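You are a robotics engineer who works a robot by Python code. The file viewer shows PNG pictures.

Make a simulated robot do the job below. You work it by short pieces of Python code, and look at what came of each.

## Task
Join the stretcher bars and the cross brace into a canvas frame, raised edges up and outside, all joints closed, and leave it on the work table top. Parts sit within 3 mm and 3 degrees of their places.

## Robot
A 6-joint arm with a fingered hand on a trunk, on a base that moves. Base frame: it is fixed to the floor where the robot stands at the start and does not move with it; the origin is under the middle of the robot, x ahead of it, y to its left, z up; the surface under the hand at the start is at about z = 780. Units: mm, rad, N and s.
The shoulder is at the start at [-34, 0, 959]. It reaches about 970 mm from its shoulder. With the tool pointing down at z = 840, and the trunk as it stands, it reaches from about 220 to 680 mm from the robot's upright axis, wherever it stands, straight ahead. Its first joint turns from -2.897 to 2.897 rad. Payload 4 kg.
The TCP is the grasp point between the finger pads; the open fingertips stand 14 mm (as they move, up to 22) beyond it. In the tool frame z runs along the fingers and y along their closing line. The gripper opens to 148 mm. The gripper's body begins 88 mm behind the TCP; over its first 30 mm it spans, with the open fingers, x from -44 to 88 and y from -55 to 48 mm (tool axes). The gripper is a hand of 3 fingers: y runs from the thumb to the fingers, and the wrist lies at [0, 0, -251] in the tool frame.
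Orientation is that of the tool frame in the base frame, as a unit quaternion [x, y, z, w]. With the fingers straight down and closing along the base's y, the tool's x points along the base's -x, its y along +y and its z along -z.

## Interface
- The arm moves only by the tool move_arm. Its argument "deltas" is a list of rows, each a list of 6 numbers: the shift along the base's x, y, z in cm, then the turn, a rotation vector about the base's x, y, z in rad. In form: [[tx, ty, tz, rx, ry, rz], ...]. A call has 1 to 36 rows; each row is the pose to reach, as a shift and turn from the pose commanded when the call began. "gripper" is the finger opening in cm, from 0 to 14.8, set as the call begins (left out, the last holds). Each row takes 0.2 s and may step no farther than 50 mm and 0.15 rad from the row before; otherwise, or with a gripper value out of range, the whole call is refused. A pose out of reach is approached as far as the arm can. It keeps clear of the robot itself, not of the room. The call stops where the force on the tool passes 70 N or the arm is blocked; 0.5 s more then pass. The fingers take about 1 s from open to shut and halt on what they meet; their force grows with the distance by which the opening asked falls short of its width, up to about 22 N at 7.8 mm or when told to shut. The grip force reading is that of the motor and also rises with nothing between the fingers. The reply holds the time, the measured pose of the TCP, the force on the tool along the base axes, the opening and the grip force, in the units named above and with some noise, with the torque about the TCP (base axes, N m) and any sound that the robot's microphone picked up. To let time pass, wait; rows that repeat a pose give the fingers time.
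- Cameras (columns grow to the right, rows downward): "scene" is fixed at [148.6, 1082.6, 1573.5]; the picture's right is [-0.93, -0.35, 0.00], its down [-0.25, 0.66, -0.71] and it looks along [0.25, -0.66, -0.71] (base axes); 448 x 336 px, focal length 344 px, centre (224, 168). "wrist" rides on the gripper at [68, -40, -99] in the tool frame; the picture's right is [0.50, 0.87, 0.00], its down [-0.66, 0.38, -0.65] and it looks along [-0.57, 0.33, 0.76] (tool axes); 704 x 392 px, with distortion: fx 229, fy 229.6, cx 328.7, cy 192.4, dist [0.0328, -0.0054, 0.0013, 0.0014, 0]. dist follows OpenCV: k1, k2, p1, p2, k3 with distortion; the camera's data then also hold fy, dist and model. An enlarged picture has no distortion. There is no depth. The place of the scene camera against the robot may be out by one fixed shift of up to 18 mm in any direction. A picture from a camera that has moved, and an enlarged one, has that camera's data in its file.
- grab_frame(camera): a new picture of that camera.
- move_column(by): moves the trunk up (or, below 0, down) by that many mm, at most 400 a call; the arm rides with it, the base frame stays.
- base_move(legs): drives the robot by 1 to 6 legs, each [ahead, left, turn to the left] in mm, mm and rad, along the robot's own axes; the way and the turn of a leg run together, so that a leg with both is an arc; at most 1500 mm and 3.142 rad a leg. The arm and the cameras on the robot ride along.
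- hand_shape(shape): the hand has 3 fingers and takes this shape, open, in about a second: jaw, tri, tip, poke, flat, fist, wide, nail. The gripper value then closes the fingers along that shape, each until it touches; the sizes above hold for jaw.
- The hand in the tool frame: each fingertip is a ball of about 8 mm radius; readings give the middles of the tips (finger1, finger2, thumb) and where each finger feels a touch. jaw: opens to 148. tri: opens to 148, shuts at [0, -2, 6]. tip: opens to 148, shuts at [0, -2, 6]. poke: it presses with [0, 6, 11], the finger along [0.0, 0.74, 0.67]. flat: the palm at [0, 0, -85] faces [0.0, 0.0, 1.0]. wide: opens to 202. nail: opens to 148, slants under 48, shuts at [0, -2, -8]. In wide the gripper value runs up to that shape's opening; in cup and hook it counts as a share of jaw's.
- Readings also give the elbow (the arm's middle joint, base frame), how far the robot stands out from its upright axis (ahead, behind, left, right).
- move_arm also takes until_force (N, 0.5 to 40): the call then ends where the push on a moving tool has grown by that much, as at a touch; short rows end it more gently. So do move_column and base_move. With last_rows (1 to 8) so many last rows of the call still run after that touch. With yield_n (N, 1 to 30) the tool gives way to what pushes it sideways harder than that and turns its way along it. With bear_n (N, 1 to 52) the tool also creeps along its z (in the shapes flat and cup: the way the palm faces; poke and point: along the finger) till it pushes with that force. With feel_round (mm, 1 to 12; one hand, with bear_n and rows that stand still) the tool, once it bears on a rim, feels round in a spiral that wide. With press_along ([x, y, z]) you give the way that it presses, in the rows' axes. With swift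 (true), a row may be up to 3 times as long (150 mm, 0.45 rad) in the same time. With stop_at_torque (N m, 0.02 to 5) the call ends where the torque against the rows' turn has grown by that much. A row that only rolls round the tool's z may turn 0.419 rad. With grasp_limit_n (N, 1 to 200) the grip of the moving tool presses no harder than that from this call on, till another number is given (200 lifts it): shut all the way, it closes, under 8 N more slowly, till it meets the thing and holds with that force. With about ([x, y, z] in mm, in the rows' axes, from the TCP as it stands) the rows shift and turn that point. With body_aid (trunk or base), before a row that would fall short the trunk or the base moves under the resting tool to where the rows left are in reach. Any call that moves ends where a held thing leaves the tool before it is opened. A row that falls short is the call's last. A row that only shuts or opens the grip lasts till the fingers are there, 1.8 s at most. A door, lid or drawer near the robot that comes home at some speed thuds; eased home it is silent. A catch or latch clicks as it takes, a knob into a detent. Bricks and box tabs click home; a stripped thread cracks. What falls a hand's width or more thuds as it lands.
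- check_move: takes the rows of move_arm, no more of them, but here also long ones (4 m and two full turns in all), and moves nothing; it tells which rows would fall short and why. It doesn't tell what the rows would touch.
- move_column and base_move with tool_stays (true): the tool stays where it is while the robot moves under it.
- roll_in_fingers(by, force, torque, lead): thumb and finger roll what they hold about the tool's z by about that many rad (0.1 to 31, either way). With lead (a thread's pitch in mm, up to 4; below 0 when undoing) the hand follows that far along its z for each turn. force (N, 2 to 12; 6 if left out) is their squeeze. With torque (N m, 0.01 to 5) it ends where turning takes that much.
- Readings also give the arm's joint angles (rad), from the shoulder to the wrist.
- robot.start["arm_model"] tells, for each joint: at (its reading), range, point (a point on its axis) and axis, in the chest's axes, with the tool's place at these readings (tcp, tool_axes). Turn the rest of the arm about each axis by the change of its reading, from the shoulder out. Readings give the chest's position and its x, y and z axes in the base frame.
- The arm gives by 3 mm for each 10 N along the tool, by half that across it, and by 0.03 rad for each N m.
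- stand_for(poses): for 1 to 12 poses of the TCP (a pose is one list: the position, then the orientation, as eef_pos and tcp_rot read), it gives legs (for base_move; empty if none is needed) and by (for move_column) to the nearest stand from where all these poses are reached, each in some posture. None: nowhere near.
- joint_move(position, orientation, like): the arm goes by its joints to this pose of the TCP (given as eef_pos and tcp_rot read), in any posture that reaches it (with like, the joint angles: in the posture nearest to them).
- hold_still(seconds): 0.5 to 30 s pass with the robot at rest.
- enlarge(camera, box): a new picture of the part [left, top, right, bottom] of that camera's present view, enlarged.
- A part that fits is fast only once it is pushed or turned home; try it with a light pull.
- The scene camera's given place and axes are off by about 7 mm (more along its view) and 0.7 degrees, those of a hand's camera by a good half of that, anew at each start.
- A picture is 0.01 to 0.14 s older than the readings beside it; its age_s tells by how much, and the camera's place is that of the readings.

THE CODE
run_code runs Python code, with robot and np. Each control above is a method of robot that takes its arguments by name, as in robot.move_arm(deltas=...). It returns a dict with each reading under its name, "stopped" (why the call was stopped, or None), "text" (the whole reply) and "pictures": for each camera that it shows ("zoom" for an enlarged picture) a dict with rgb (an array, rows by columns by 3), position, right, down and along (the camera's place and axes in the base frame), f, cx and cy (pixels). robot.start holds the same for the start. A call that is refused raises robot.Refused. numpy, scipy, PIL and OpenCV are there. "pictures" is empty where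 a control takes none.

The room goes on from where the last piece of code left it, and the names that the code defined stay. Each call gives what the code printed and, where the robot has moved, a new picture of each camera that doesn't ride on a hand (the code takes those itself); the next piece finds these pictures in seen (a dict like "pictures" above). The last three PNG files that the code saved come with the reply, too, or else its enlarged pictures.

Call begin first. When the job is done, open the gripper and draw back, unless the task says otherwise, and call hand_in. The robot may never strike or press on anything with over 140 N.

Request:
begin()

```text
The code runs in /workdir/runs/start0.
clock: 0.0
eef_pos: [405.4, -45.7, 1068.1]
tcp_rot: [0.0, 1.0, 0.0, 0.0]
ft_force: [-0.3, 0.6, 0.3]
wrist_torque: [0.0, -0.02, 0.02]
width: 147.9
grip_force: 0.0
shape: jaw
fingertips: [[71.3, 40.8, 5.8], [-71.0, 40.5, 6.1], [-0.7, -82.0, 6.5]]
joint angles: [0.131, -0.063, 0.0, 1.543, 0.028, 1.45, -1.702]
elbow: [59.2, -0.9, 1325.0]
trunk travel left (down, up): [-109.0, 208.0]
robot x, y, heading: [-1.5, 0.7, -0.007]
stands out: [488.0, 318.0, 340.0, 260.0]
chest position: [-63.0, 0.3, 964.2]
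chest axes: [[0.9773, 0.0, -0.2119], [0.0, 1.0, 0.0], [0.2119, 0.0, 0.9773]]
at 0 s; pictures: scene
```

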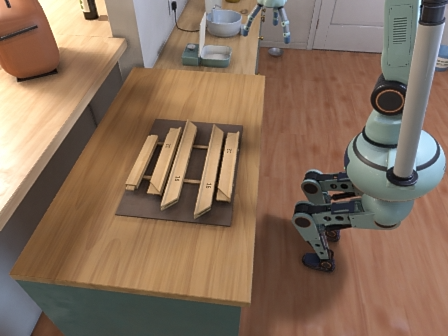

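```python
import numpy as np, json
from PIL import Image
print({k:v for k,v in robot.start.items() if k not in('pictures',)})
r=robot.enlarge(camera='scene',box=[105,105,255,235])
z=r['pictures']['zoom']; print({k:v for k,v in z.items() if k!='rgb'}, z['rgb'].shape)
Image.fromarray(z['rgb']).save('z.png')
r=robot.grab_frame(camera='wrist')
w=r['pictures']['wrist']; print({k:v for k,v in w.items() if k!='rgb'})
Image.fromarray(w['rgb']).save('w.png')
```

```text
{'stopped': None, 'text': 'clock: 0.0\neef_pos: [405.4, -45.7, 1068.1]\ntcp_rot: [0.0, 1.0, 0.0, 0.0]\nft_force: [-0.3, 0.6, 0.3]\nwrist_torque: [0.0, -0.02, 0.02]\nwidth: 147.9\ngrip_force: 0.0\nshape: jaw\nfingertips: [[71.3, 40.8, 5.8], [-71.0, 40.5, 6.1], [-0.7, -82.0, 6.5]]\njoint angles: [0.131, -0.063, 0.0, 1.543, 0.028, 1.45, -1.702]\nelbow: [59.2, -0.9, 1325.0]\ntrunk travel left (down, up): [-109.0, 208.0]\nrobot x, y, heading: [-1.5, 0.7, -0.007]\nstands out: [488.0, 318.0, 340.0, 260.0]\nchest position: [-63.0, 0.3, 964.2]\nchest axes: [[0.9773, 0.0, -0.2119], [0.0, 1.0, 0.0], [0.2119, 0.0, 0.9773]]', 'clock': 0.0, 'eef_pos': [405.4, -45.7, 1068.1], 'tcp_rot': [0.0, 1.0, 0.0, 0.0], 'ft_force': [-0.3, 0.6, 0.3], 'wrist_torque': [0.0, -0.02, 0.02], 'width': 147.9, 'grip_force': 0.0, 'shape': 'jaw', 'fingertips': [[71.3, 40.8, 5.8], [-71.0, 40.5, 6.1], [-0.7, -82.0, 6.5]], 'joint angles': [0.131, -0.063, 0.0, 1.543, 0.028, 1.45, -1.702], 'elbow': [59.2, -0.9, 1325.0], 'trunk travel left (down, up)': [-109.0, 208.0], 'robot x, y, heading': [-1.5, 0.7, -0.007], 'stands out': [488.0, 318.0, 340.0, 260.0], 'chest position': [-63.0, 0.3, 964.2], 'chest axes': [[0.9773, 0.0, -0.2119], [0.0, 1.0, 0.0], [0.2119, 0.0, 0.9773]], 'arm_model': {'at': [0.1302, -0.06283, 0.0, 1.54305, 0.02758, 1.44985, -1.70152], 'range':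 [[-2.86234, 2.86234], [-1.46608, 2.05949], [0.0, 0.0], [0.03491, 2.56563], [-2.86234, 2.86234], [-2.00713, 2.00713], [-3.00197, 3.00197]], 'point': [[30.0, 0.0, -167.5], [30.0, 0.0, 0.0], [23.0, 0.9, 112.1], [44.3, -1.9, 376.1], [150.1, -15.7, 423.9], [382.1, -46.1, 445.2], [397.0, -46.2, 376.8]], 'axis': [[0.0, 0.0, -1.0], [0.1299, 0.9915, 0.0], [0.0, 0.0, 0.0], [0.1299, 0.9915, 0.0], [0.9874, -0.1294, 0.0906], [0.1274, 0.9915, 0.0274], [0.2119, -0.0002, -0.9773]], 'slides': [False, False, False, False, False, False, False], 'tcp': [435.3, -46.2, 200.2], 'tool_axes': [[-0.9773, -0.0001, -0.2119], [0.0, 1.0, -0.0002], [0.2119, -0.0002, -0.9773]]}}
{'position': array([ 148.6, 1082.6, 1573.5]), 'right': array([-0.9349, -0.3549,  0.    ]), 'down': array([-0.2511,  0.6614, -0.7068]), 'along': array([ 0.2508, -0.6608, -0.7074]), 'f': 889.6, 'cx': 337.7, 'cy': 162.8, 'age_s': 0.038} (336, 448, 3)
{'position': array([ 336.8,  -86.1, 1168.3]), 'right': array([-0.5001,  0.866 ,  0.0009]), 'down': array([0.6549, 0.3775, 0.6547]), 'along': array([ 0.5667,  0.3279, -0.7558]), 'f': 229.0, 'cx': 328.7, 'cy': 192.4, 'fy': 229.6, 'dist': array([ 0.0328, -0.0054,  0.0013,  0.0014,  0.    ]), 'model': 'radial', 'age_s': 0.022}
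at 0 s; pictures: z.png, w.png
```

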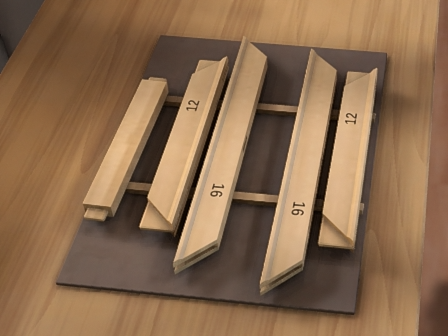

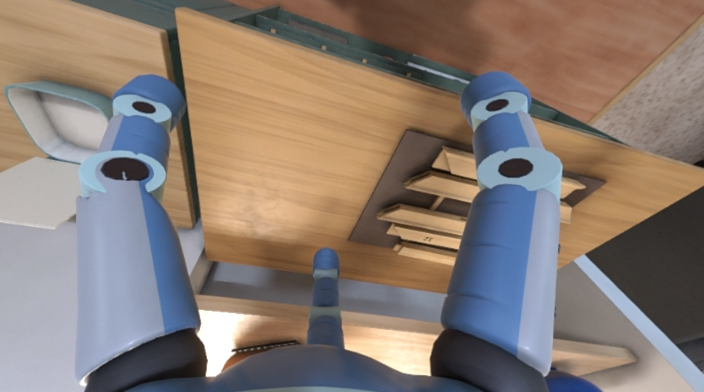

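```python
def zoom(cam,box,name,scale=2):
    r=robot.enlarge(camera=cam,box=box)
    z=r['pictures']['zoom']
    im=Image.fromarray(z['rgb']); im=im.resize((im.width*scale,im.height*scale),Image.LANCZOS); im.save(name)
    return z
z1=zoom('scene',[115,160,190,216],'z1.png')
z2=zoom('scene',[170,170,245,226],'z2.png')
z3=zoom('scene',[145,112,245,187],'z3.png')
```

```text
at 0 s; pictures: z1.png, z2.png, z3.png
```

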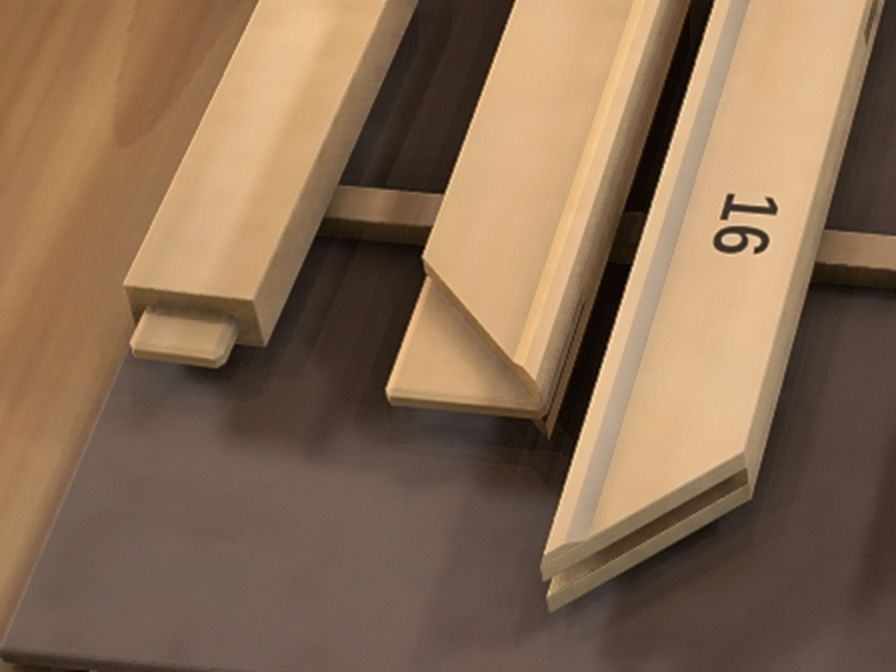

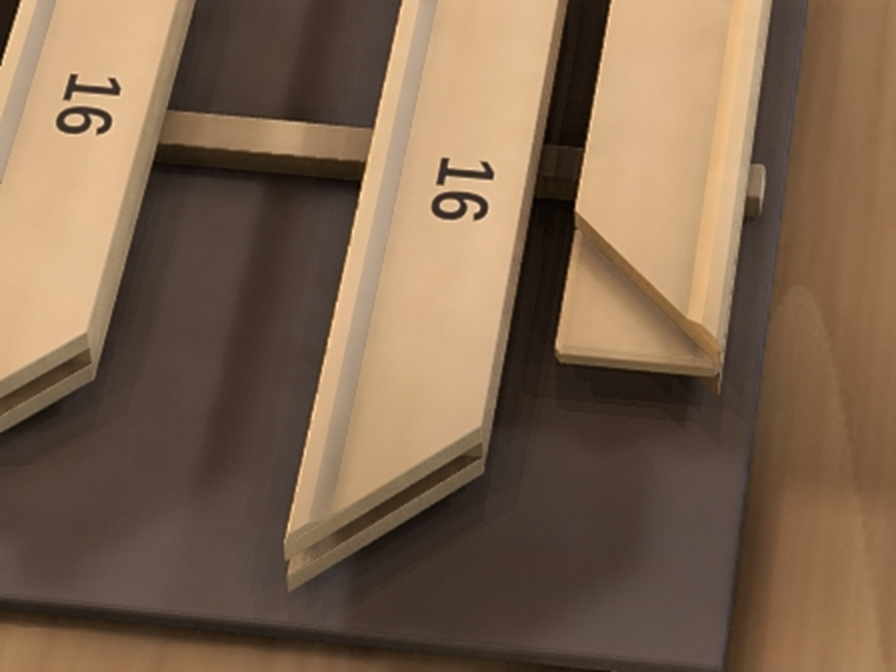

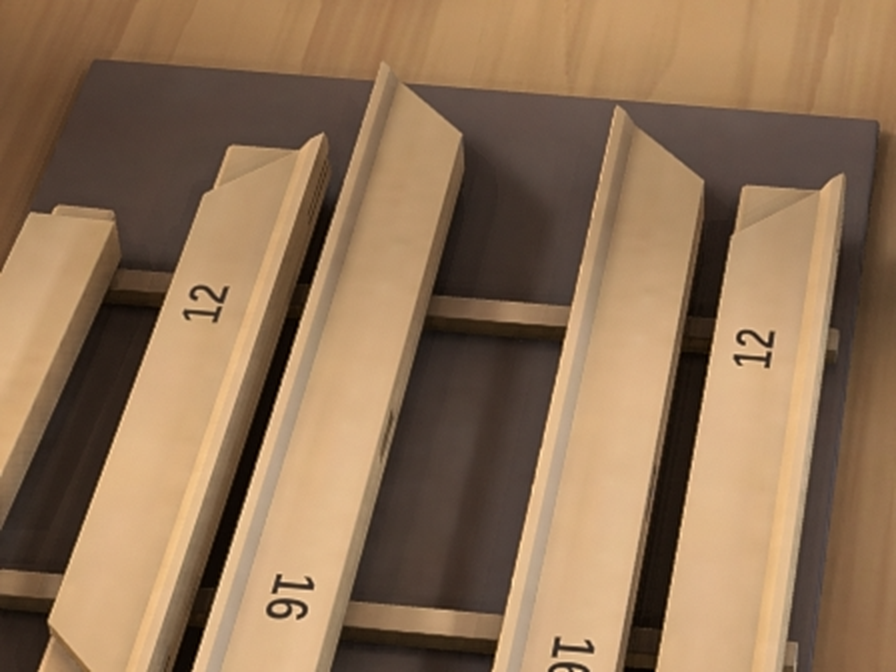

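```python
import cv2
from scipy.spatial.transform import Rotation as Rot
np.set_printoptions(precision=2,suppress=True,linewidth=150)
def ray(p,u,v):
    if 'dist' in p and p.get('dist') is not None:
        K=np.array([[p['f'],0,p['cx']],[0,p.get('fy',p['f']),p['cy']],[0,0,1]])
        x,y=cv2.undistortPoints(np.array([[[u,v]]],float),K,np.array(p['dist'],float))[0,0]
    else:
        x=(u-p['cx'])/p['f']; y=(v-p['cy'])/p.get('fy',p['f'])
    d=np.array(p['right'])*x+np.array(p['down'])*y+np.array(p['along'])
    return np.array(p['position'],float),d/np.linalg.norm(d)
def bp(p,u,v,z):
    o,d=ray(p,u,v); return o+d*(z-o[2])/d[2]
sc=robot.start['pictures']['scene']
for n,(u,v) in dict(t1=(10,275),t2=(250,302),t3=(265,75),t4=(133,68),m1=(115,214),m2=(231,226),m3=(243,125),m4=(155,119)).items():
    print(n,bp(sc,u,v,780))
def b2(z,u,v,h): return bp(z,u/2,v/2,h)
H=815
print('brace',b2(z1,125,287,H),b2(z1,253,299,H),b2(z3,28,213,H),b2(z3,113,220,H))
print('S far',b2(z1,425,260,H),b2(z1,541,398,H),b2(z3,204,193,H),b2(z3,324,133,H))
print('L far',b2(z1,745,452,H),b2(z1,542,562,H),b2(z3,463,134,H),b2(z3,385,62,H))
print('L near',b2(z2,481,427,H),b2(z2,285,543,H),b2(z3,704,182,H),b2(z3,618,106,H))
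print('S near',b2(z2,577,212,H),b2(z2,720,350,H),b2(z3,731,236,H),b2(z3,844,174,H))
Image.fromarray(sc['rgb']).resize((1344,1008),Image.LANCZOS).save('s.png')
```

```text
t1 [793.93 881.86 780.  ]
t2 [215.16 735.24 780.  ]
t3 [ 467.09 -272.27  780.  ]
t4 [1050.95 -117.2   780.  ]
m1 [656.55 627.38 780.  ]
m2 [330.51 548.26 780.  ]
m3 [444.11 104.64 780.  ]
m4 [768.41 188.37 780.  ]
brace [668.07 540.79 815.  ] [636.14 532.98 815.  ] [716.86 320.2  815.  ] [684.37 312.33 815.  ]
S far [602.7  506.19 815.  ] [553.74 536.37 815.  ] [659.33 285.47 815.  ] [632.25 235.39 815.  ]
L far [499.81 534.16 815.  ] [529.37 581.26 815.  ] [580.68 216.49 815.  ] [629.33 184.85 815.  ]
L near [400.6  527.39 815.  ] [429.69 574.69 815.  ] [481.12 210.65 815.  ] [530.19 178.15 815.  ]
S near [404.24 456.47 815.  ] [356.12 485.41 815.  ] [460.   237.29 815.  ] [431.96 186.74 815.  ]
at 0 s; pictures: s.png
```

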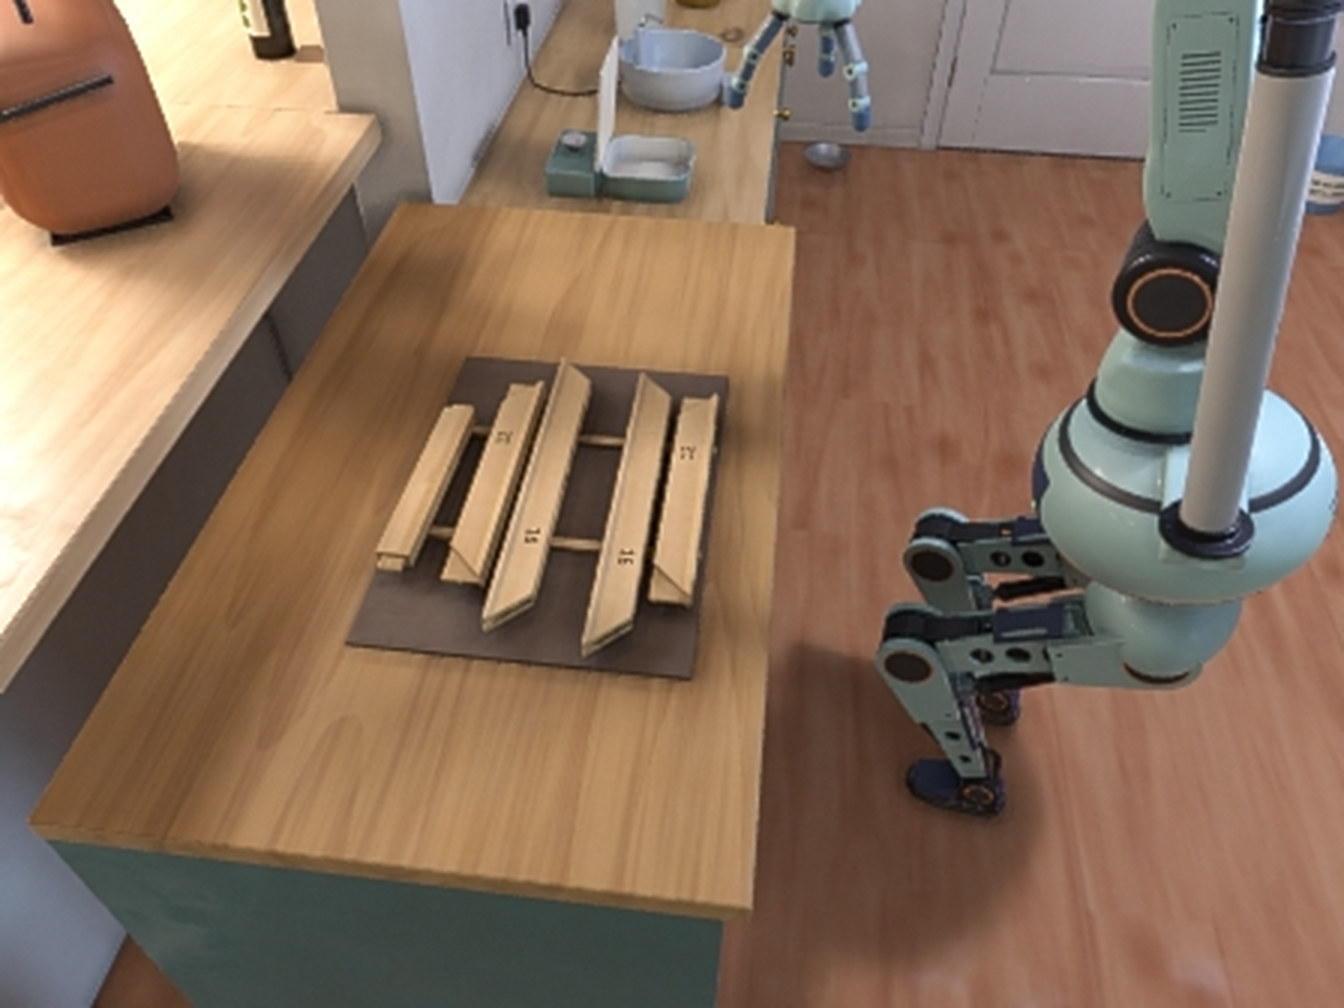

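```python
TH=np.radians(14.1)
def T2B(u,v,z=0): 
    c,s=np.cos(TH),np.sin(TH); return np.array([c*u-s*v,s*u+c*v,z],float)
def B2T(p):
    c,s=np.cos(TH),np.sin(TH); p=np.asarray(p,float); return np.stack([c*p[...,0]+s*p[...,1],-s*p[...,0]+c*p[...,1],p[...,2]],-1)
R0=Rot.from_quat([0,1,0,0])
def Rdown(psi_deg): # yaw in table frame
    return Rot.from_euler('z',TH+np.radians(psi_deg))*R0
last=robot.start
LOG=[]
def upd(r):
    global last
    if 'eef_pos' in r: last=r
    return r
def pose(r=None):
    r=r or last
    return np.array(r['eef_pos'],float),Rot.from_quat(r['tcp_rot'])
def rows_to(p,R,step=40,rstep=0.12,p0=None,R0_=None):
    if p0 is None: p0,R0_=pose()
    dp=np.array(p,float)-p0; dr=(R*R0_.inv()).as_rotvec()
    n=int(max(1,np.ceil(np.linalg.norm(dp)/step),np.ceil(np.linalg.norm(dr)/rstep)))
    return [list(np.r_[dp*k/n/10,dr*k/n]) for k in range(1,n+1)]
for h in (0,200,400,500): print(h,B2T(bp(sc,293,222,h)),B2T(bp(sc,302,262,h)))
for n,(u,v) in dict(t1=(10,275),t2=(250,302),t3=(265,75),t4=(133,68),m1=(115,214),m2=(231,226),m3=(243,125),m4=(155,119)).items():
    print(n,B2T(bp(sc,u,v,780)))
for tgt in [(537,249,805),(759,249,805),(800,-170,795),(430,-170,795)]:
    print(tgt, robot.stand_for(poses=[list(T2B(*tgt))+list(Rdown(-90).as_quat())])['text'])
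print(robot.stand_for(poses=[list(T2B(*t))+list(Rdown(-90).as_quat()) for t in [(537,249,805),(759,249,805),(800,-170,795),(430,-170,795)]])['text'])
z=zoom('scene',[200,190,256,232],'z1.png')
z=zoom('scene',[105,180,161,222],'z2.png')
```

```text
0 [ 158.33 -169.01    0.  ] [118.98  76.26   0.  ]
200 [190.05 -18.67 200.  ] [155.7  195.43 200.  ]
400 [221.76 131.67 400.  ] [192.41 314.59 400.  ]
500 [237.62 206.84 500.  ] [210.77 374.17 500.  ]
t1 [984.84 661.88 780.  ]
t2 [387.8  660.67 780.  ]
t3 [ 386.69 -377.86  780.  ]
t4 [ 990.73 -369.7   780.  ]
m1 [789.61 448.53 780.  ]
m2 [454.12 451.22 780.  ]
m3 [456.22  -6.7  780.  ]
m4 [791.15  -4.51 780.  ]
(537, 249, 805) legs: [[75.0, 0.0, 0.0]]
by: 0.0
(759, 249, 805) legs: [[75.0, 150.0, 0.0]]
by: 200.0
(800, -170, 795) legs: None
by: None
(430, -170, 795) legs: []
by: 0.0
legs: None
by: None
at 0 s; pictures: scene, z1.png, z2.png
```

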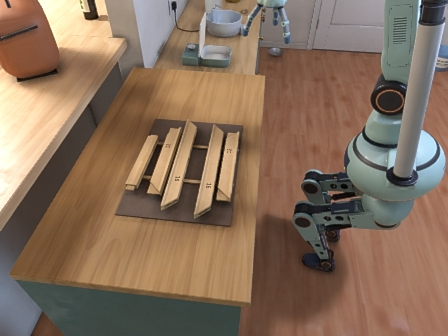

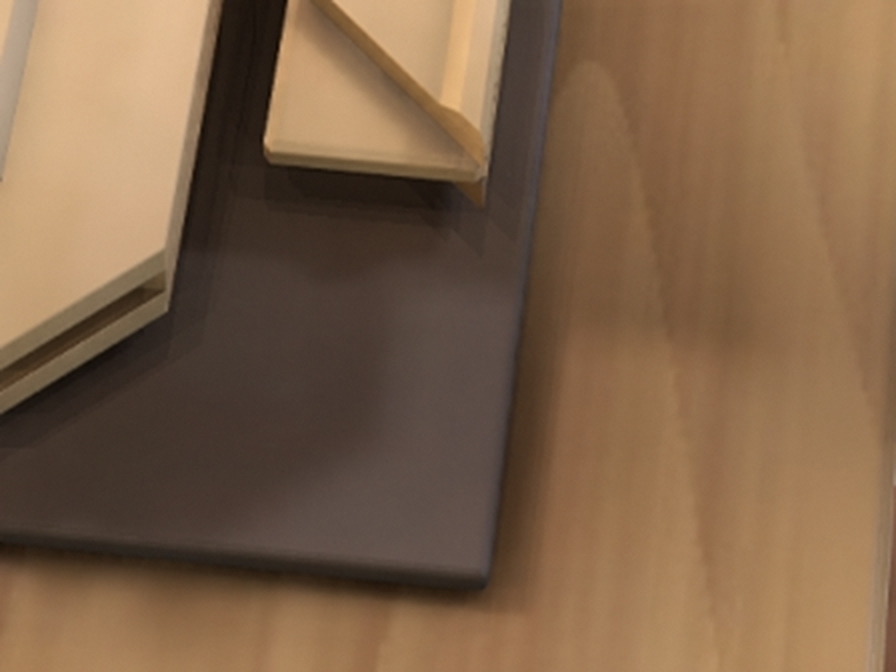

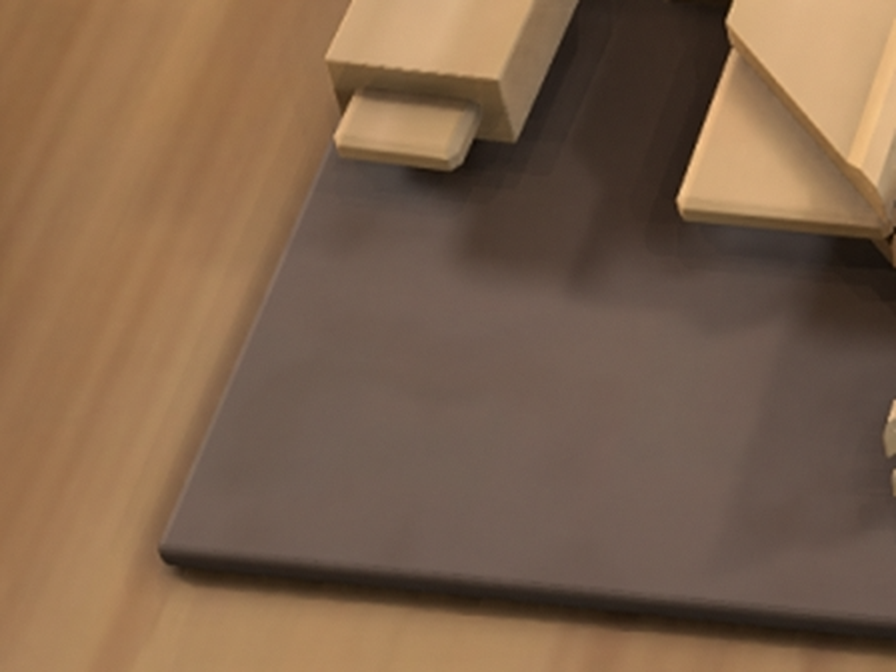

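```python
r=upd(robot.base_move(legs=[[0,0,TH+0.007],[70,200,0]])); print(r['text']); print(list(r.keys()))
r=upd(robot.move_column(by=100)); print(r['text'])
```

```text
clock: 3.4
eef_pos: [419.6, 274.4, 1068.0]
tcp_rot: [-0.128, 0.992, 0.0, 0.001]
ft_force: [-0.3, -0.1, 0.3]
wrist_torque: [-0.01, -0.01, -0.03]
width: 147.9
grip_force: 0.0
shape: jaw
fingertips: [[71.3, 40.8, 5.8], [-71.0, 40.5, 6.1], [-0.7, -82.0, 6.5]]
joint angles: [0.131, -0.063, 0.0, 1.543, 0.028, 1.45, -1.702]
elbow: [74.1, 227.6, 1324.7]
trunk travel left (down, up): [-109.0, 208.0]
robot x, y, heading: [17.0, 214.4, 0.253]
stands out: [487.0, 318.0, 340.0, 260.0]
chest position: [-44.6, 199.5, 964.7]
chest axes: [[0.9456, 0.247, -0.2118], [-0.2527, 0.9675, 0.0002], [0.2049, 0.0534, 0.9773]]
['stopped', 'text', 'clock', 'eef_pos', 'tcp_rot', 'ft_force', 'wrist_torque', 'width', 'grip_force', 'shape', 'fingertips', 'joint angles', 'elbow', 'trunk travel left (down, up)', 'robot x, y, heading', 'stands out', 'chest position', 'chest axes', 'pictures']
clock: 5.2
eef_pos: [418.4, 274.9, 1168.3]
tcp_rot: [-0.128, 0.992, 0.0, 0.001]
ft_force: [-0.2, -0.7, 0.3]
wrist_torque: [-0.03, 0.0, -0.01]
width: 147.9
grip_force: 0.1
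shape: jaw
fingertips: [[71.3, 40.8, 5.8], [-71.0, 40.5, 6.1], [-0.7, -82.0, 6.5]]
joint angles: [0.122, -0.017, 0.0, 1.531, 0.021, 1.456, -1.695]
elbow: [76.0, 228.4, 1422.6]
trunk travel left (down, up): [-209.0, 108.0]
robot x, y, heading: [17.0, 214.7, 0.253]
stands out: [487.0, 307.0, 340.0, 260.0]
chest position: [-48.3, 199.9, 1063.0]
chest axes: [[0.9526, 0.2488, -0.1749], [-0.2527, 0.9675, 0.0], [0.1692, 0.0442, 0.9846]]
at 5 s; pictures: scene
```

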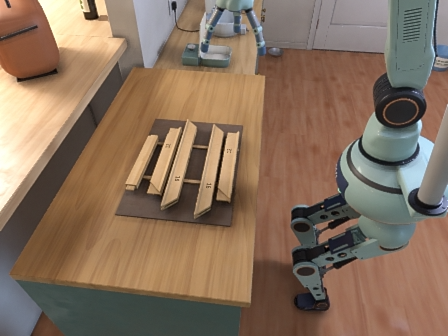

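```python
def chk(u,v,z,R):
    p0,Rc=pose(); p=T2B(u,v,z)
    return robot.check_move(deltas=[list(np.r_[(p-p0)/10,(R*Rc.inv()).as_rotvec()])])
for u in (450,600,700,760,800,850):
    print(u,chk(u,250,800,Rdown(-90))['text'])
print(B2T(np.array([17,214.7,0])))
```

```text
450 every row is in reach
fingertips at the last pose, as now bent (base frame): [[399.0, 430.0, 795.0], [434.0, 292.0, 794.0], [297.0, 331.0, 794.0]]
600 every row is in reach
fingertips at the last pose, as now bent (base frame): [[545.0, 467.0, 795.0], [579.0, 329.0, 794.0], [443.0, 368.0, 794.0]]
700 every row is in reach
fingertips at the last pose, as now bent (base frame): [[642.0, 491.0, 795.0], [676.0, 353.0, 794.0], [540.0, 392.0, 794.0]]
760 would fall short: row 1 (row 1: the arm is stretched; short by 10.0 mm and 0.035 rad; the last pose is in reach with the trunk moved by 50.0 mm; with body_aid the robot looks for a place from which the rows are in reach)
fingertips at the last pose, as now bent (base frame): [[700.0, 506.0, 795.0], [735.0, 368.0, 794.0], [598.0, 407.0, 794.0]]
800 would fall short: row 1 (row 1: the arm is stretched; short by 72.0 mm and 0.227 rad; no clear posture reaches the last pose from here; it does with the base 100.0 mm ahead and 0.0 to the left; it does with the tool turned by [0.122, -0.506, 0.0] rad about the base axes; with body_aid the robot looks for a place from which the rows are in reach)
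fingertips at the last pose, as now bent (base frame): [[739.0, 515.0, 795.0], [773.0, 378.0, 794.0], [637.0, 417.0, 794.0]]
850 would fall short: row 1 (row 1: the arm is stretched; short by 144.0 mm and 0.419 rad; no clear posture reaches the last pose from here; it does with the base 200.0 mm ahead and 0.0 to the left; with body_aid the robot looks for a place from which the rows are in reach)
fingertips at the last pose, as now bent (base frame): [[787.0, 527.0, 795.0], [822.0, 390.0, 794.0], [685.0, 429.0, 794.0]]
[ 68.79 204.09   0.  ]
at 5 s; pictures: scene
```

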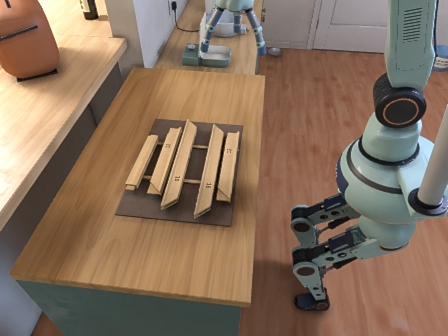

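```python
def show(r):
    p,R=pose(r); 
    rv=(Rot.from_euler('z',-TH)*R*R0.inv())
    print('t',r['clock'],'uvz',B2T(p),'zyx',rv.as_euler('ZYX',degrees=True),'F',B2T(np.array(r['ft_force'])),'Tq',B2T(np.array(r['wrist_torque'])),'w',r['width'],'g',r['grip_force'],'stop',r['stopped'])
def mv(uvz,R,step=40,rstep=0.12,quiet=False,**kw):
    rows=rows_to(T2B(*uvz),R,step,rstep)
    while len(rows)>36:
        r=upd(robot.move_arm(deltas=rows[:36],**kw))
        if r['stopped']: show(r); return r
        rows=rows_to(T2B(*uvz),R,step,rstep)
    r=upd(robot.move_arm(deltas=rows,**kw))
    if not quiet: show(r)
    return r
SH={}
def snap(name,save=True,scale=2):
    r=robot.grab_frame(camera='wrist'); upd(r)
    w=r['pictures']['wrist']; w=dict(w); w['eef']=last['eef_pos']; w['rot']=last['tcp_rot']; SH[name]=w
    if save:
        im=Image.fromarray(w['rgb']); im.resize((im.width*scale,im.height*scale),Image.LANCZOS).save(name+'.png')
    return w
r=mv((600,360,980),Rdown(-90))
print(r['text'])
w=snap('a1')
print(robot.grab_frame(camera='wrist')['text'])
```

```text
t 8.5 uvz [600.21 358.48 979.8 ] zyx [-90.13  -0.09   0.07] F [-0.61  0.05  0.2 ] Tq [-0.03 -0.01  0.  ] w 147.9 g 0.1 stop None
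clock: 8.5
eef_pos: [494.8, 493.9, 979.8]
tcp_rot: [0.616, 0.788, 0.0, 0.001]
ft_force: [-0.6, -0.1, 0.2]
wrist_torque: [-0.03, -0.02, 0.0]
width: 147.9
grip_force: 0.1
shape: jaw
fingertips: [[71.3, 40.8, 5.8], [-71.0, 40.5, 6.1], [-0.7, -82.0, 6.5]]
joint angles: [-0.274, 0.48, 0.0, 1.33, -0.054, 1.164, 0.302]
elbow: [209.8, 327.0, 1332.4]
joints allow a turn about the tool's z of: [2.618, -3.316]
trunk travel left (down, up): [-209.0, 108.0]
robot x, y, heading: [17.0, 214.7, 0.253]
stands out: [587.0, 307.0, 340.0, 260.0]
chest position: [-48.0, 199.8, 1063.0]
chest axes: [[0.9526, 0.2488, -0.1752], [-0.2527, 0.9676, 0.0001], [0.1695, 0.0442, 0.9845]]
taken
at 8 s; pictures: scene, a1.png
```

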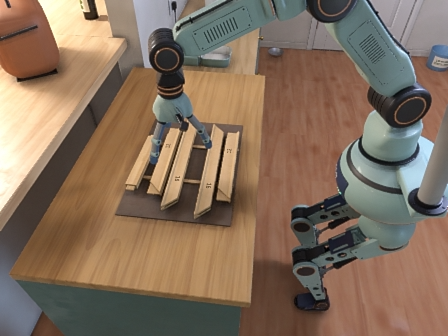

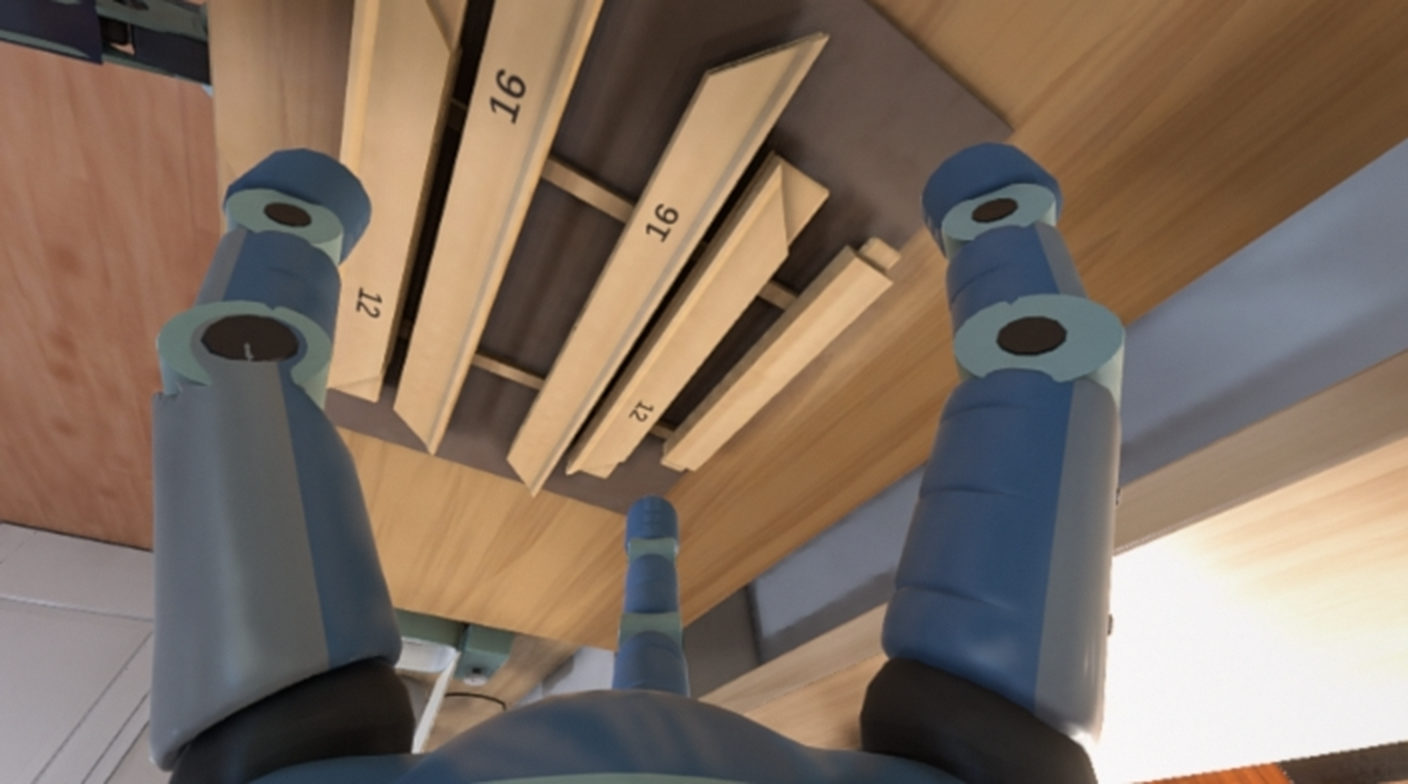

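```python
def proj(p,X):
    X=np.atleast_2d(np.asarray(X,float))-np.array(p['position'])
    c=np.stack([X@np.array(p['right']),X@np.array(p['down']),X@np.array(p['along'])],1)
    x=c[:,0]/c[:,2]; y=c[:,1]/c[:,2]
    if p.get('dist') is not None:
        k1,k2,p1,p2,k3=p['dist']; r2=x*x+y*y; g=1+k1*r2+k2*r2*r2+k3*r2**3
        x,y=x*g+2*p1*x*y+p2*(r2+2*x*x), y*g+p1*(r2+2*y*y)+2*p2*x*y
    return np.stack([p['f']*x+p['cx'],p.get('fy',p['f'])*y+p['cy']],1)
def wz(name,box,scale=2,save=True):
    r=robot.enlarge(camera='wrist',box=[float(b) for b in box]); z=dict(r['pictures']['zoom']); z['eef']=last['eef_pos']; z['rot']=last['tcp_rot']; z['box']=box; SH[name]=z
    if save:
        im=Image.fromarray(z['rgb']); im.resize((int(im.width*scale),int(im.height*scale)),Image.LANCZOS).save(name+'.png')
    return z
def wzat(name,uvz,hw=60,w=None,**kw):
    w=w or robot.grab_frame(camera='wrist')['pictures']['wrist']
    c=proj(w,T2B(*uvz))[0]; hh=hw*392/704
    c=np.clip(c,[hw,hh],[704-hw,392-hh])
    return wz(name,[round(c[0]-hw),round(c[1]-hh),round(c[0]+hw),round(c[1]+hh)],**kw)
r=mv((620,480,880),Rdown(-90))
w=snap('a2')
z=wzat('z1',(640,410,805),60,w); print({k:v for k,v in z.items() if k!='rgb'},z['rgb'].shape)
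z=wzat('z2',(730,365,805),60,w)
```

```text
t 9.7 uvz [617.93 477.86 880.7 ] zyx [-89.88   0.04  -0.32] F [-0.41  0.    0.2 ] Tq [ 0.    0.   -0.03] w 147.9 g 0.0 stop None
{'position': array([429.1, 673.1, 979.7]), 'right': array([ 0.72,  0.7 , -0.01]), 'down': array([ 0.53, -0.54,  0.65]), 'along': array([ 0.45, -0.47, -0.76]), 'f': 1346.6, 'cx': 443.9, 'cy': 197.7, 'age_s': 0.022, 'eef': [482.9, 614.0, 880.7], 'rot': [0.614, 0.789, -0.002, -0.002], 'box': [253, 159, 373, 225]} (390, 704, 3)
at 10 s; pictures: scene, a2.png, z1.png, z2.png
```

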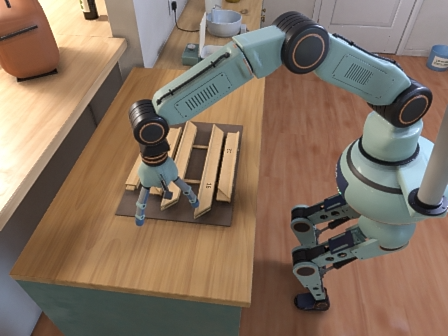

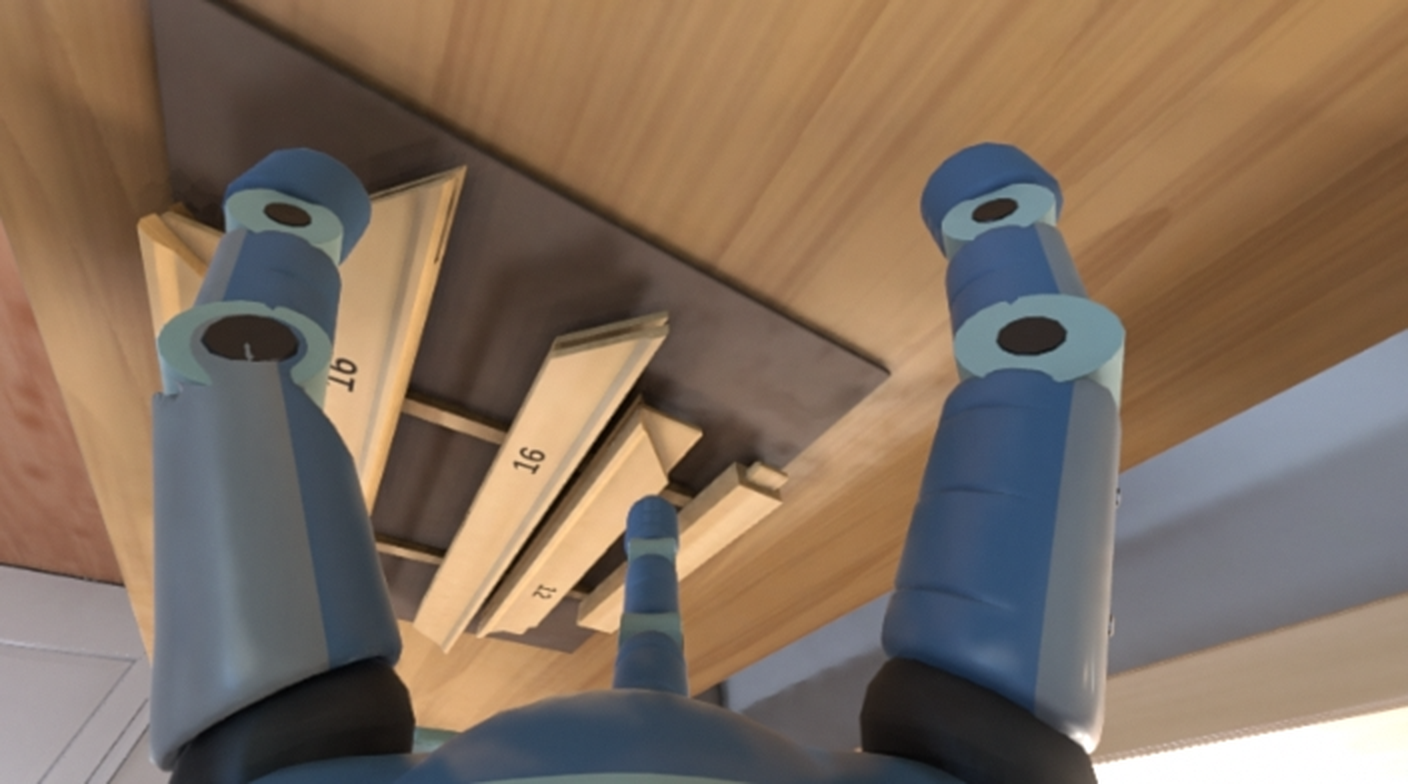

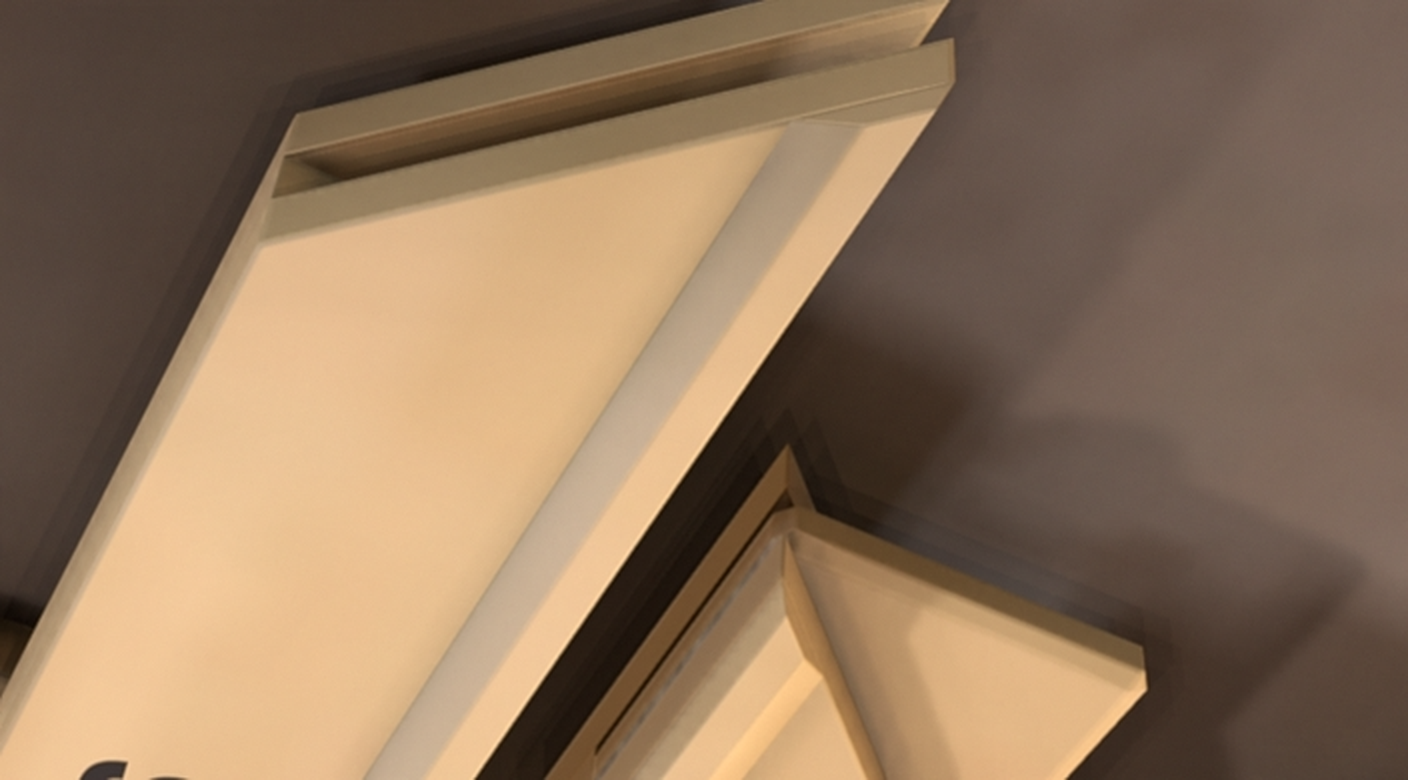

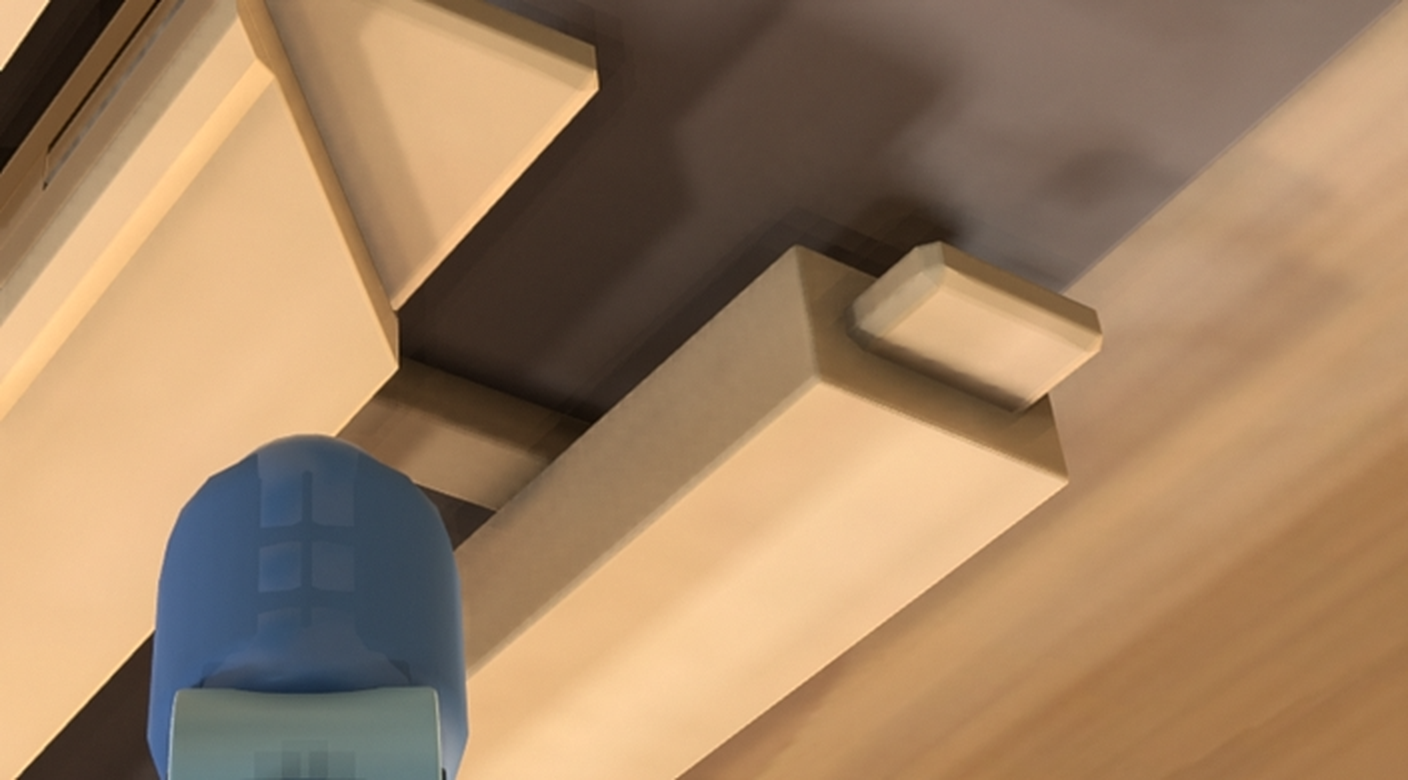

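```python
import pickle
VIEWS=[]
def capture(tag,boxes=None):
    robot.hold_still(seconds=0.5); 
    r=upd(robot.hold_still(seconds=0.5))
    w=snap(tag,save=False); out=[w]
    boxes=boxes or [[180,0,480,167],[180,130,480,297]]
    for i,b in enumerate(boxes):
        out.append(wz(f'{tag}_{i}',b,save=False))
    VIEWS.append((tag,out)); return out
def sheet(ims,name,cols=2):
    h=max(i.shape[0] for i in ims); w=max(i.shape[1] for i in ims); rows=(len(ims)+cols-1)//cols
    S=np.zeros((h*rows,w*cols,3),np.uint8)
    for k,i in enumerate(ims): S[k//cols*h:k//cols*h+i.shape[0],k%cols*w:k%cols*w+i.shape[1]]=i
    Image.fromarray(S).save(name)
capture('c0')
for tag,uvz,psi in [('c1',(530,440,900),-90),('c2',(540,330,960),-60),('c3',(520,250,940),0),('c4',(560,120,940),30),('c5',(650,80,930),60)]:
    mv(uvz,Rdown(psi)); capture(tag)
sheet([v[1][0]['rgb'] for v in VIEWS],'s1.png')
```

```text
t 11.7 uvz [533.32 443.95 899.4 ] zyx [-89.88   0.32   0.04] F [0.53 0.07 0.  ] Tq [ 0.02 -0.   -0.01] w 147.9 g 0.1 stop None
t 14.0 uvz [537.48 327.53 959.2 ] zyx [-60.     0.24   0.27] F [0.46 0.61 0.8 ] Tq [-0.01 -0.01  0.  ] w 147.9 g 0.1 stop None
t 17.2 uvz [521.76 251.37 942.  ] zyx [ 0.15 -0.34 -0.04] F [-0.48  0.12 -0.8 ] Tq [ 0.01 -0.    0.  ] w 147.9 g 0.1 stop None
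t 19.7 uvz [559.45 120.23 937.9 ] zyx [30.2  -0.13  0.32] F [ 0.1  -0.44 -0.1 ] Tq [-0.02 -0.01  0.  ] w 147.9 g 0.0 stop None
t 22.2 uvz [651.86  80.94 929.3 ] zyx [59.73  0.07 -0.09] F [-0.29  0.07  0.1 ] Tq [-0.01 -0.04  0.  ] w 147.9 g 0.0 stop None
at 23 s; pictures: scene, s1.png
```

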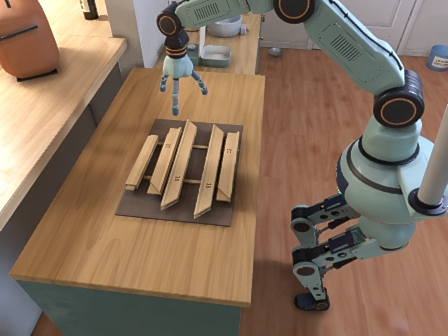

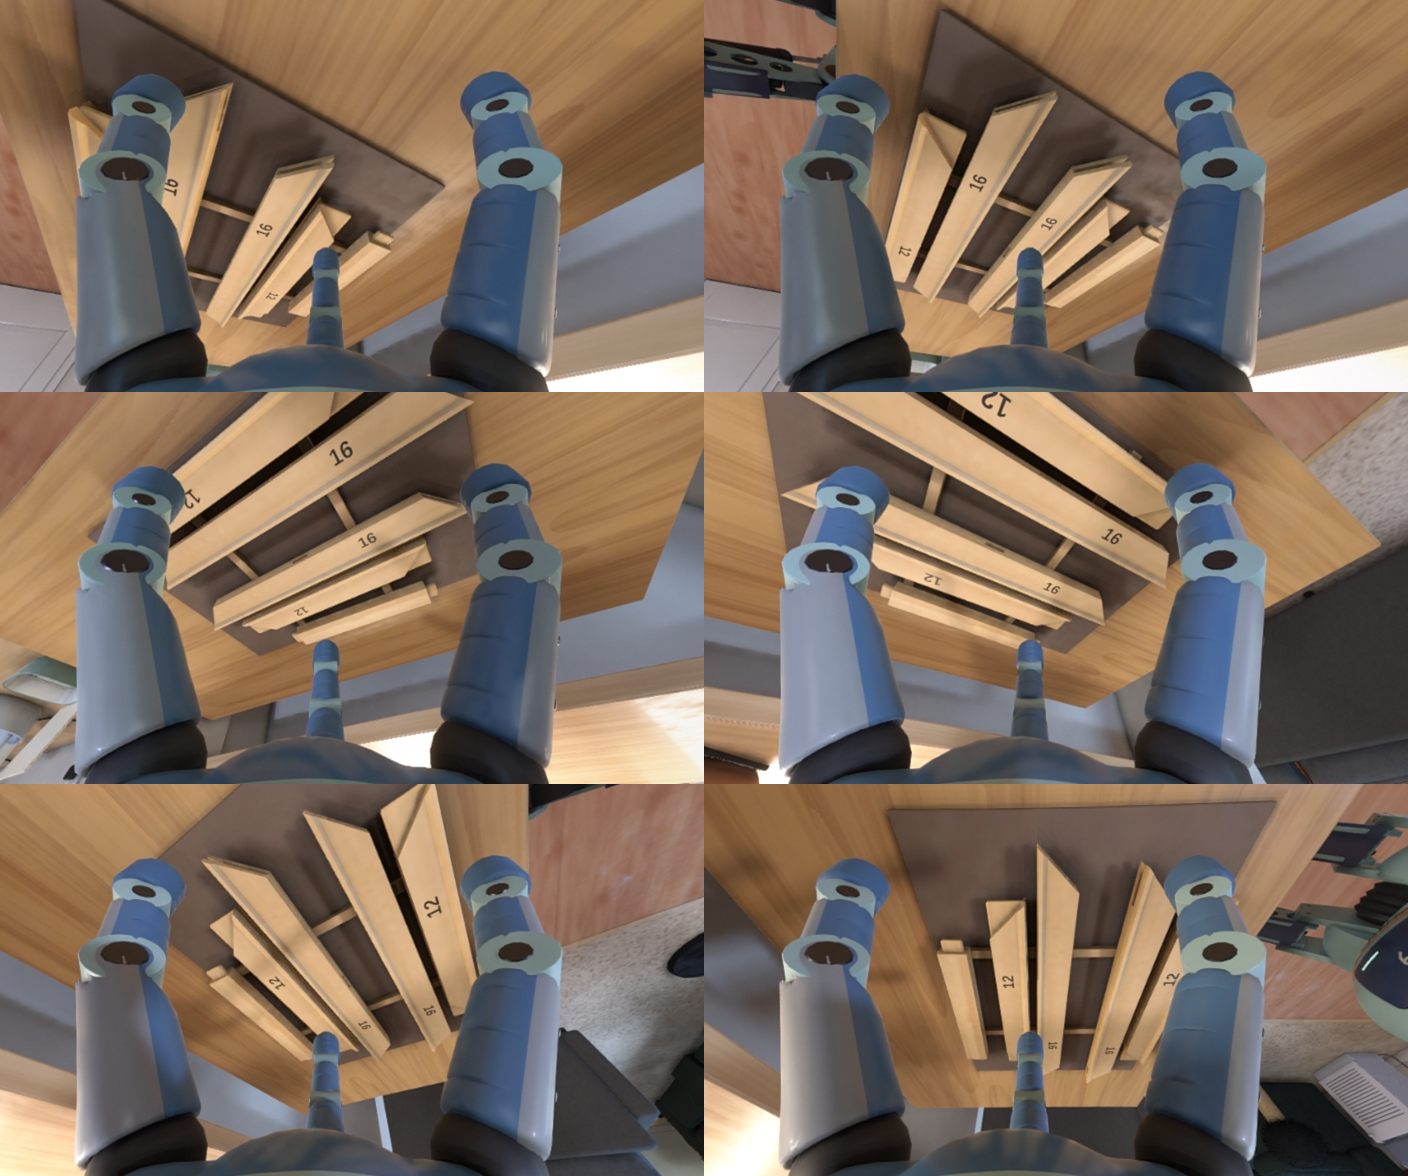

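```python
CMD=None
def sync():
    global CMD
    r=upd(robot.hold_still(seconds=0.5)); CMD=pose(r); return r
sync()
def run_rows(poses,quiet=False,**kw):
    """poses: list of (p_base,R) absolute commanded"""
    global CMD
    p0,Rc=CMD
    rows=[[float(x) for x in np.r_[(p-p0)/10,(R*Rc.inv()).as_rotvec()]] for p,R in poses]
    r=upd(robot.move_arm(deltas=rows,**kw))
    if r['stopped'] or 'bear_n' in kw or 'yield_n' in kw: CMD=pose(r)
    else: CMD=(np.array(poses[-1][0],float),poses[-1][1])
    if not quiet: show(r)
    return r
def interp(p0,Ra,p,R,step=40,rstep=0.12):
    dp=np.array(p,float)-p0; dr=(R*Ra.inv()).as_rotvec()
    n=int(max(1,np.ceil(np.linalg.norm(dp)/step-1e-6),np.ceil(np.linalg.norm(dr)/rstep-1e-6)))
    return [(p0+dp*k/n,Rot.from_rotvec(dr*k/n)*Ra) for k in range(1,n+1)]
def mv(uvz,R=None,step=40,rstep=0.12,quiet=False,settle=2,**kw):
    if R is None: R=CMD[1]
    ps=interp(CMD[0],CMD[1],T2B(*uvz),R,step,rstep); ps+= [ps[-1]]*settle
    while ps:
        r=run_rows(ps[:36],quiet=True,**kw); ps=ps[36:]
        if r['stopped']: break
    if not quiet: show(r)
    return r
def Rtilt(psi,t): return Rdown(psi)*Rot.from_rotvec(np.radians(t)*np.array([0.5,0.866,0]))
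print(Rtilt(0,25).apply([-0.57,0.33,0.76]))
for tag,uvz,psi,t in [('c6',(600,130,940),40,25),('c7',(560,250,1020),-30,28),('c8',(640,330,930),-60,28),('c9',(560,330,930),-120,25),('c10',(660,330,950),-170,10),('c11',(600,140,930),-120,25)]:
    mv(uvz,Rtilt(psi,t)); capture(tag)
sheet([v[1][0]['rgb'] for v in VIEWS[6:]],'s1.png')
```

```text
[ 0.2   0.19 -0.97]
t 25.3 uvz [600.13 128.26 942.6 ] zyx [ 37.2   21.49 -13.47] F [ 0.19 -0.46 -0.3 ] Tq [-0.04 -0.02 -0.02] w 147.9 g 0.0 stop None
t 29.0 uvz [ 557.58  249.07 1021.2 ] zyx [-32.82  24.   -14.95] F [ 0.34 -0.29  0.1 ] Tq [ 0.01 -0.03  0.02] w 147.9 g 0.0 stop None
t 31.4 uvz [638.38 328.58 933.6 ] zyx [-63.16  24.18 -14.76] F [-0.27  0.58  0.  ] Tq [ 0.01 -0.02 -0.01] w 147.9 g 0.1 stop None
t 34.9 uvz [559.68 330.1  932.  ] zyx [-122.23   21.53  -13.  ] F [-0.   -0.41  0.3 ] Tq [ 0.01 -0.02  0.01] w 147.9 g 0.0 stop None
t 38.1 uvz [656.96 328.66 949.8 ] zyx [-170.27    8.81   -5.07] F [-0.03 -0.92  0.  ] Tq [0.02 0.   0.04] w 147.9 g 0.0 stop None
t 41.4 uvz [598.25 138.43 932.6 ] zyx [-122.53   21.57  -13.16] F [ 0.17 -0.56  0.  ] Tq [-0.   -0.01  0.01] w 147.9 g 0.1 stop None
at 42 s; pictures: scene, s1.png
```

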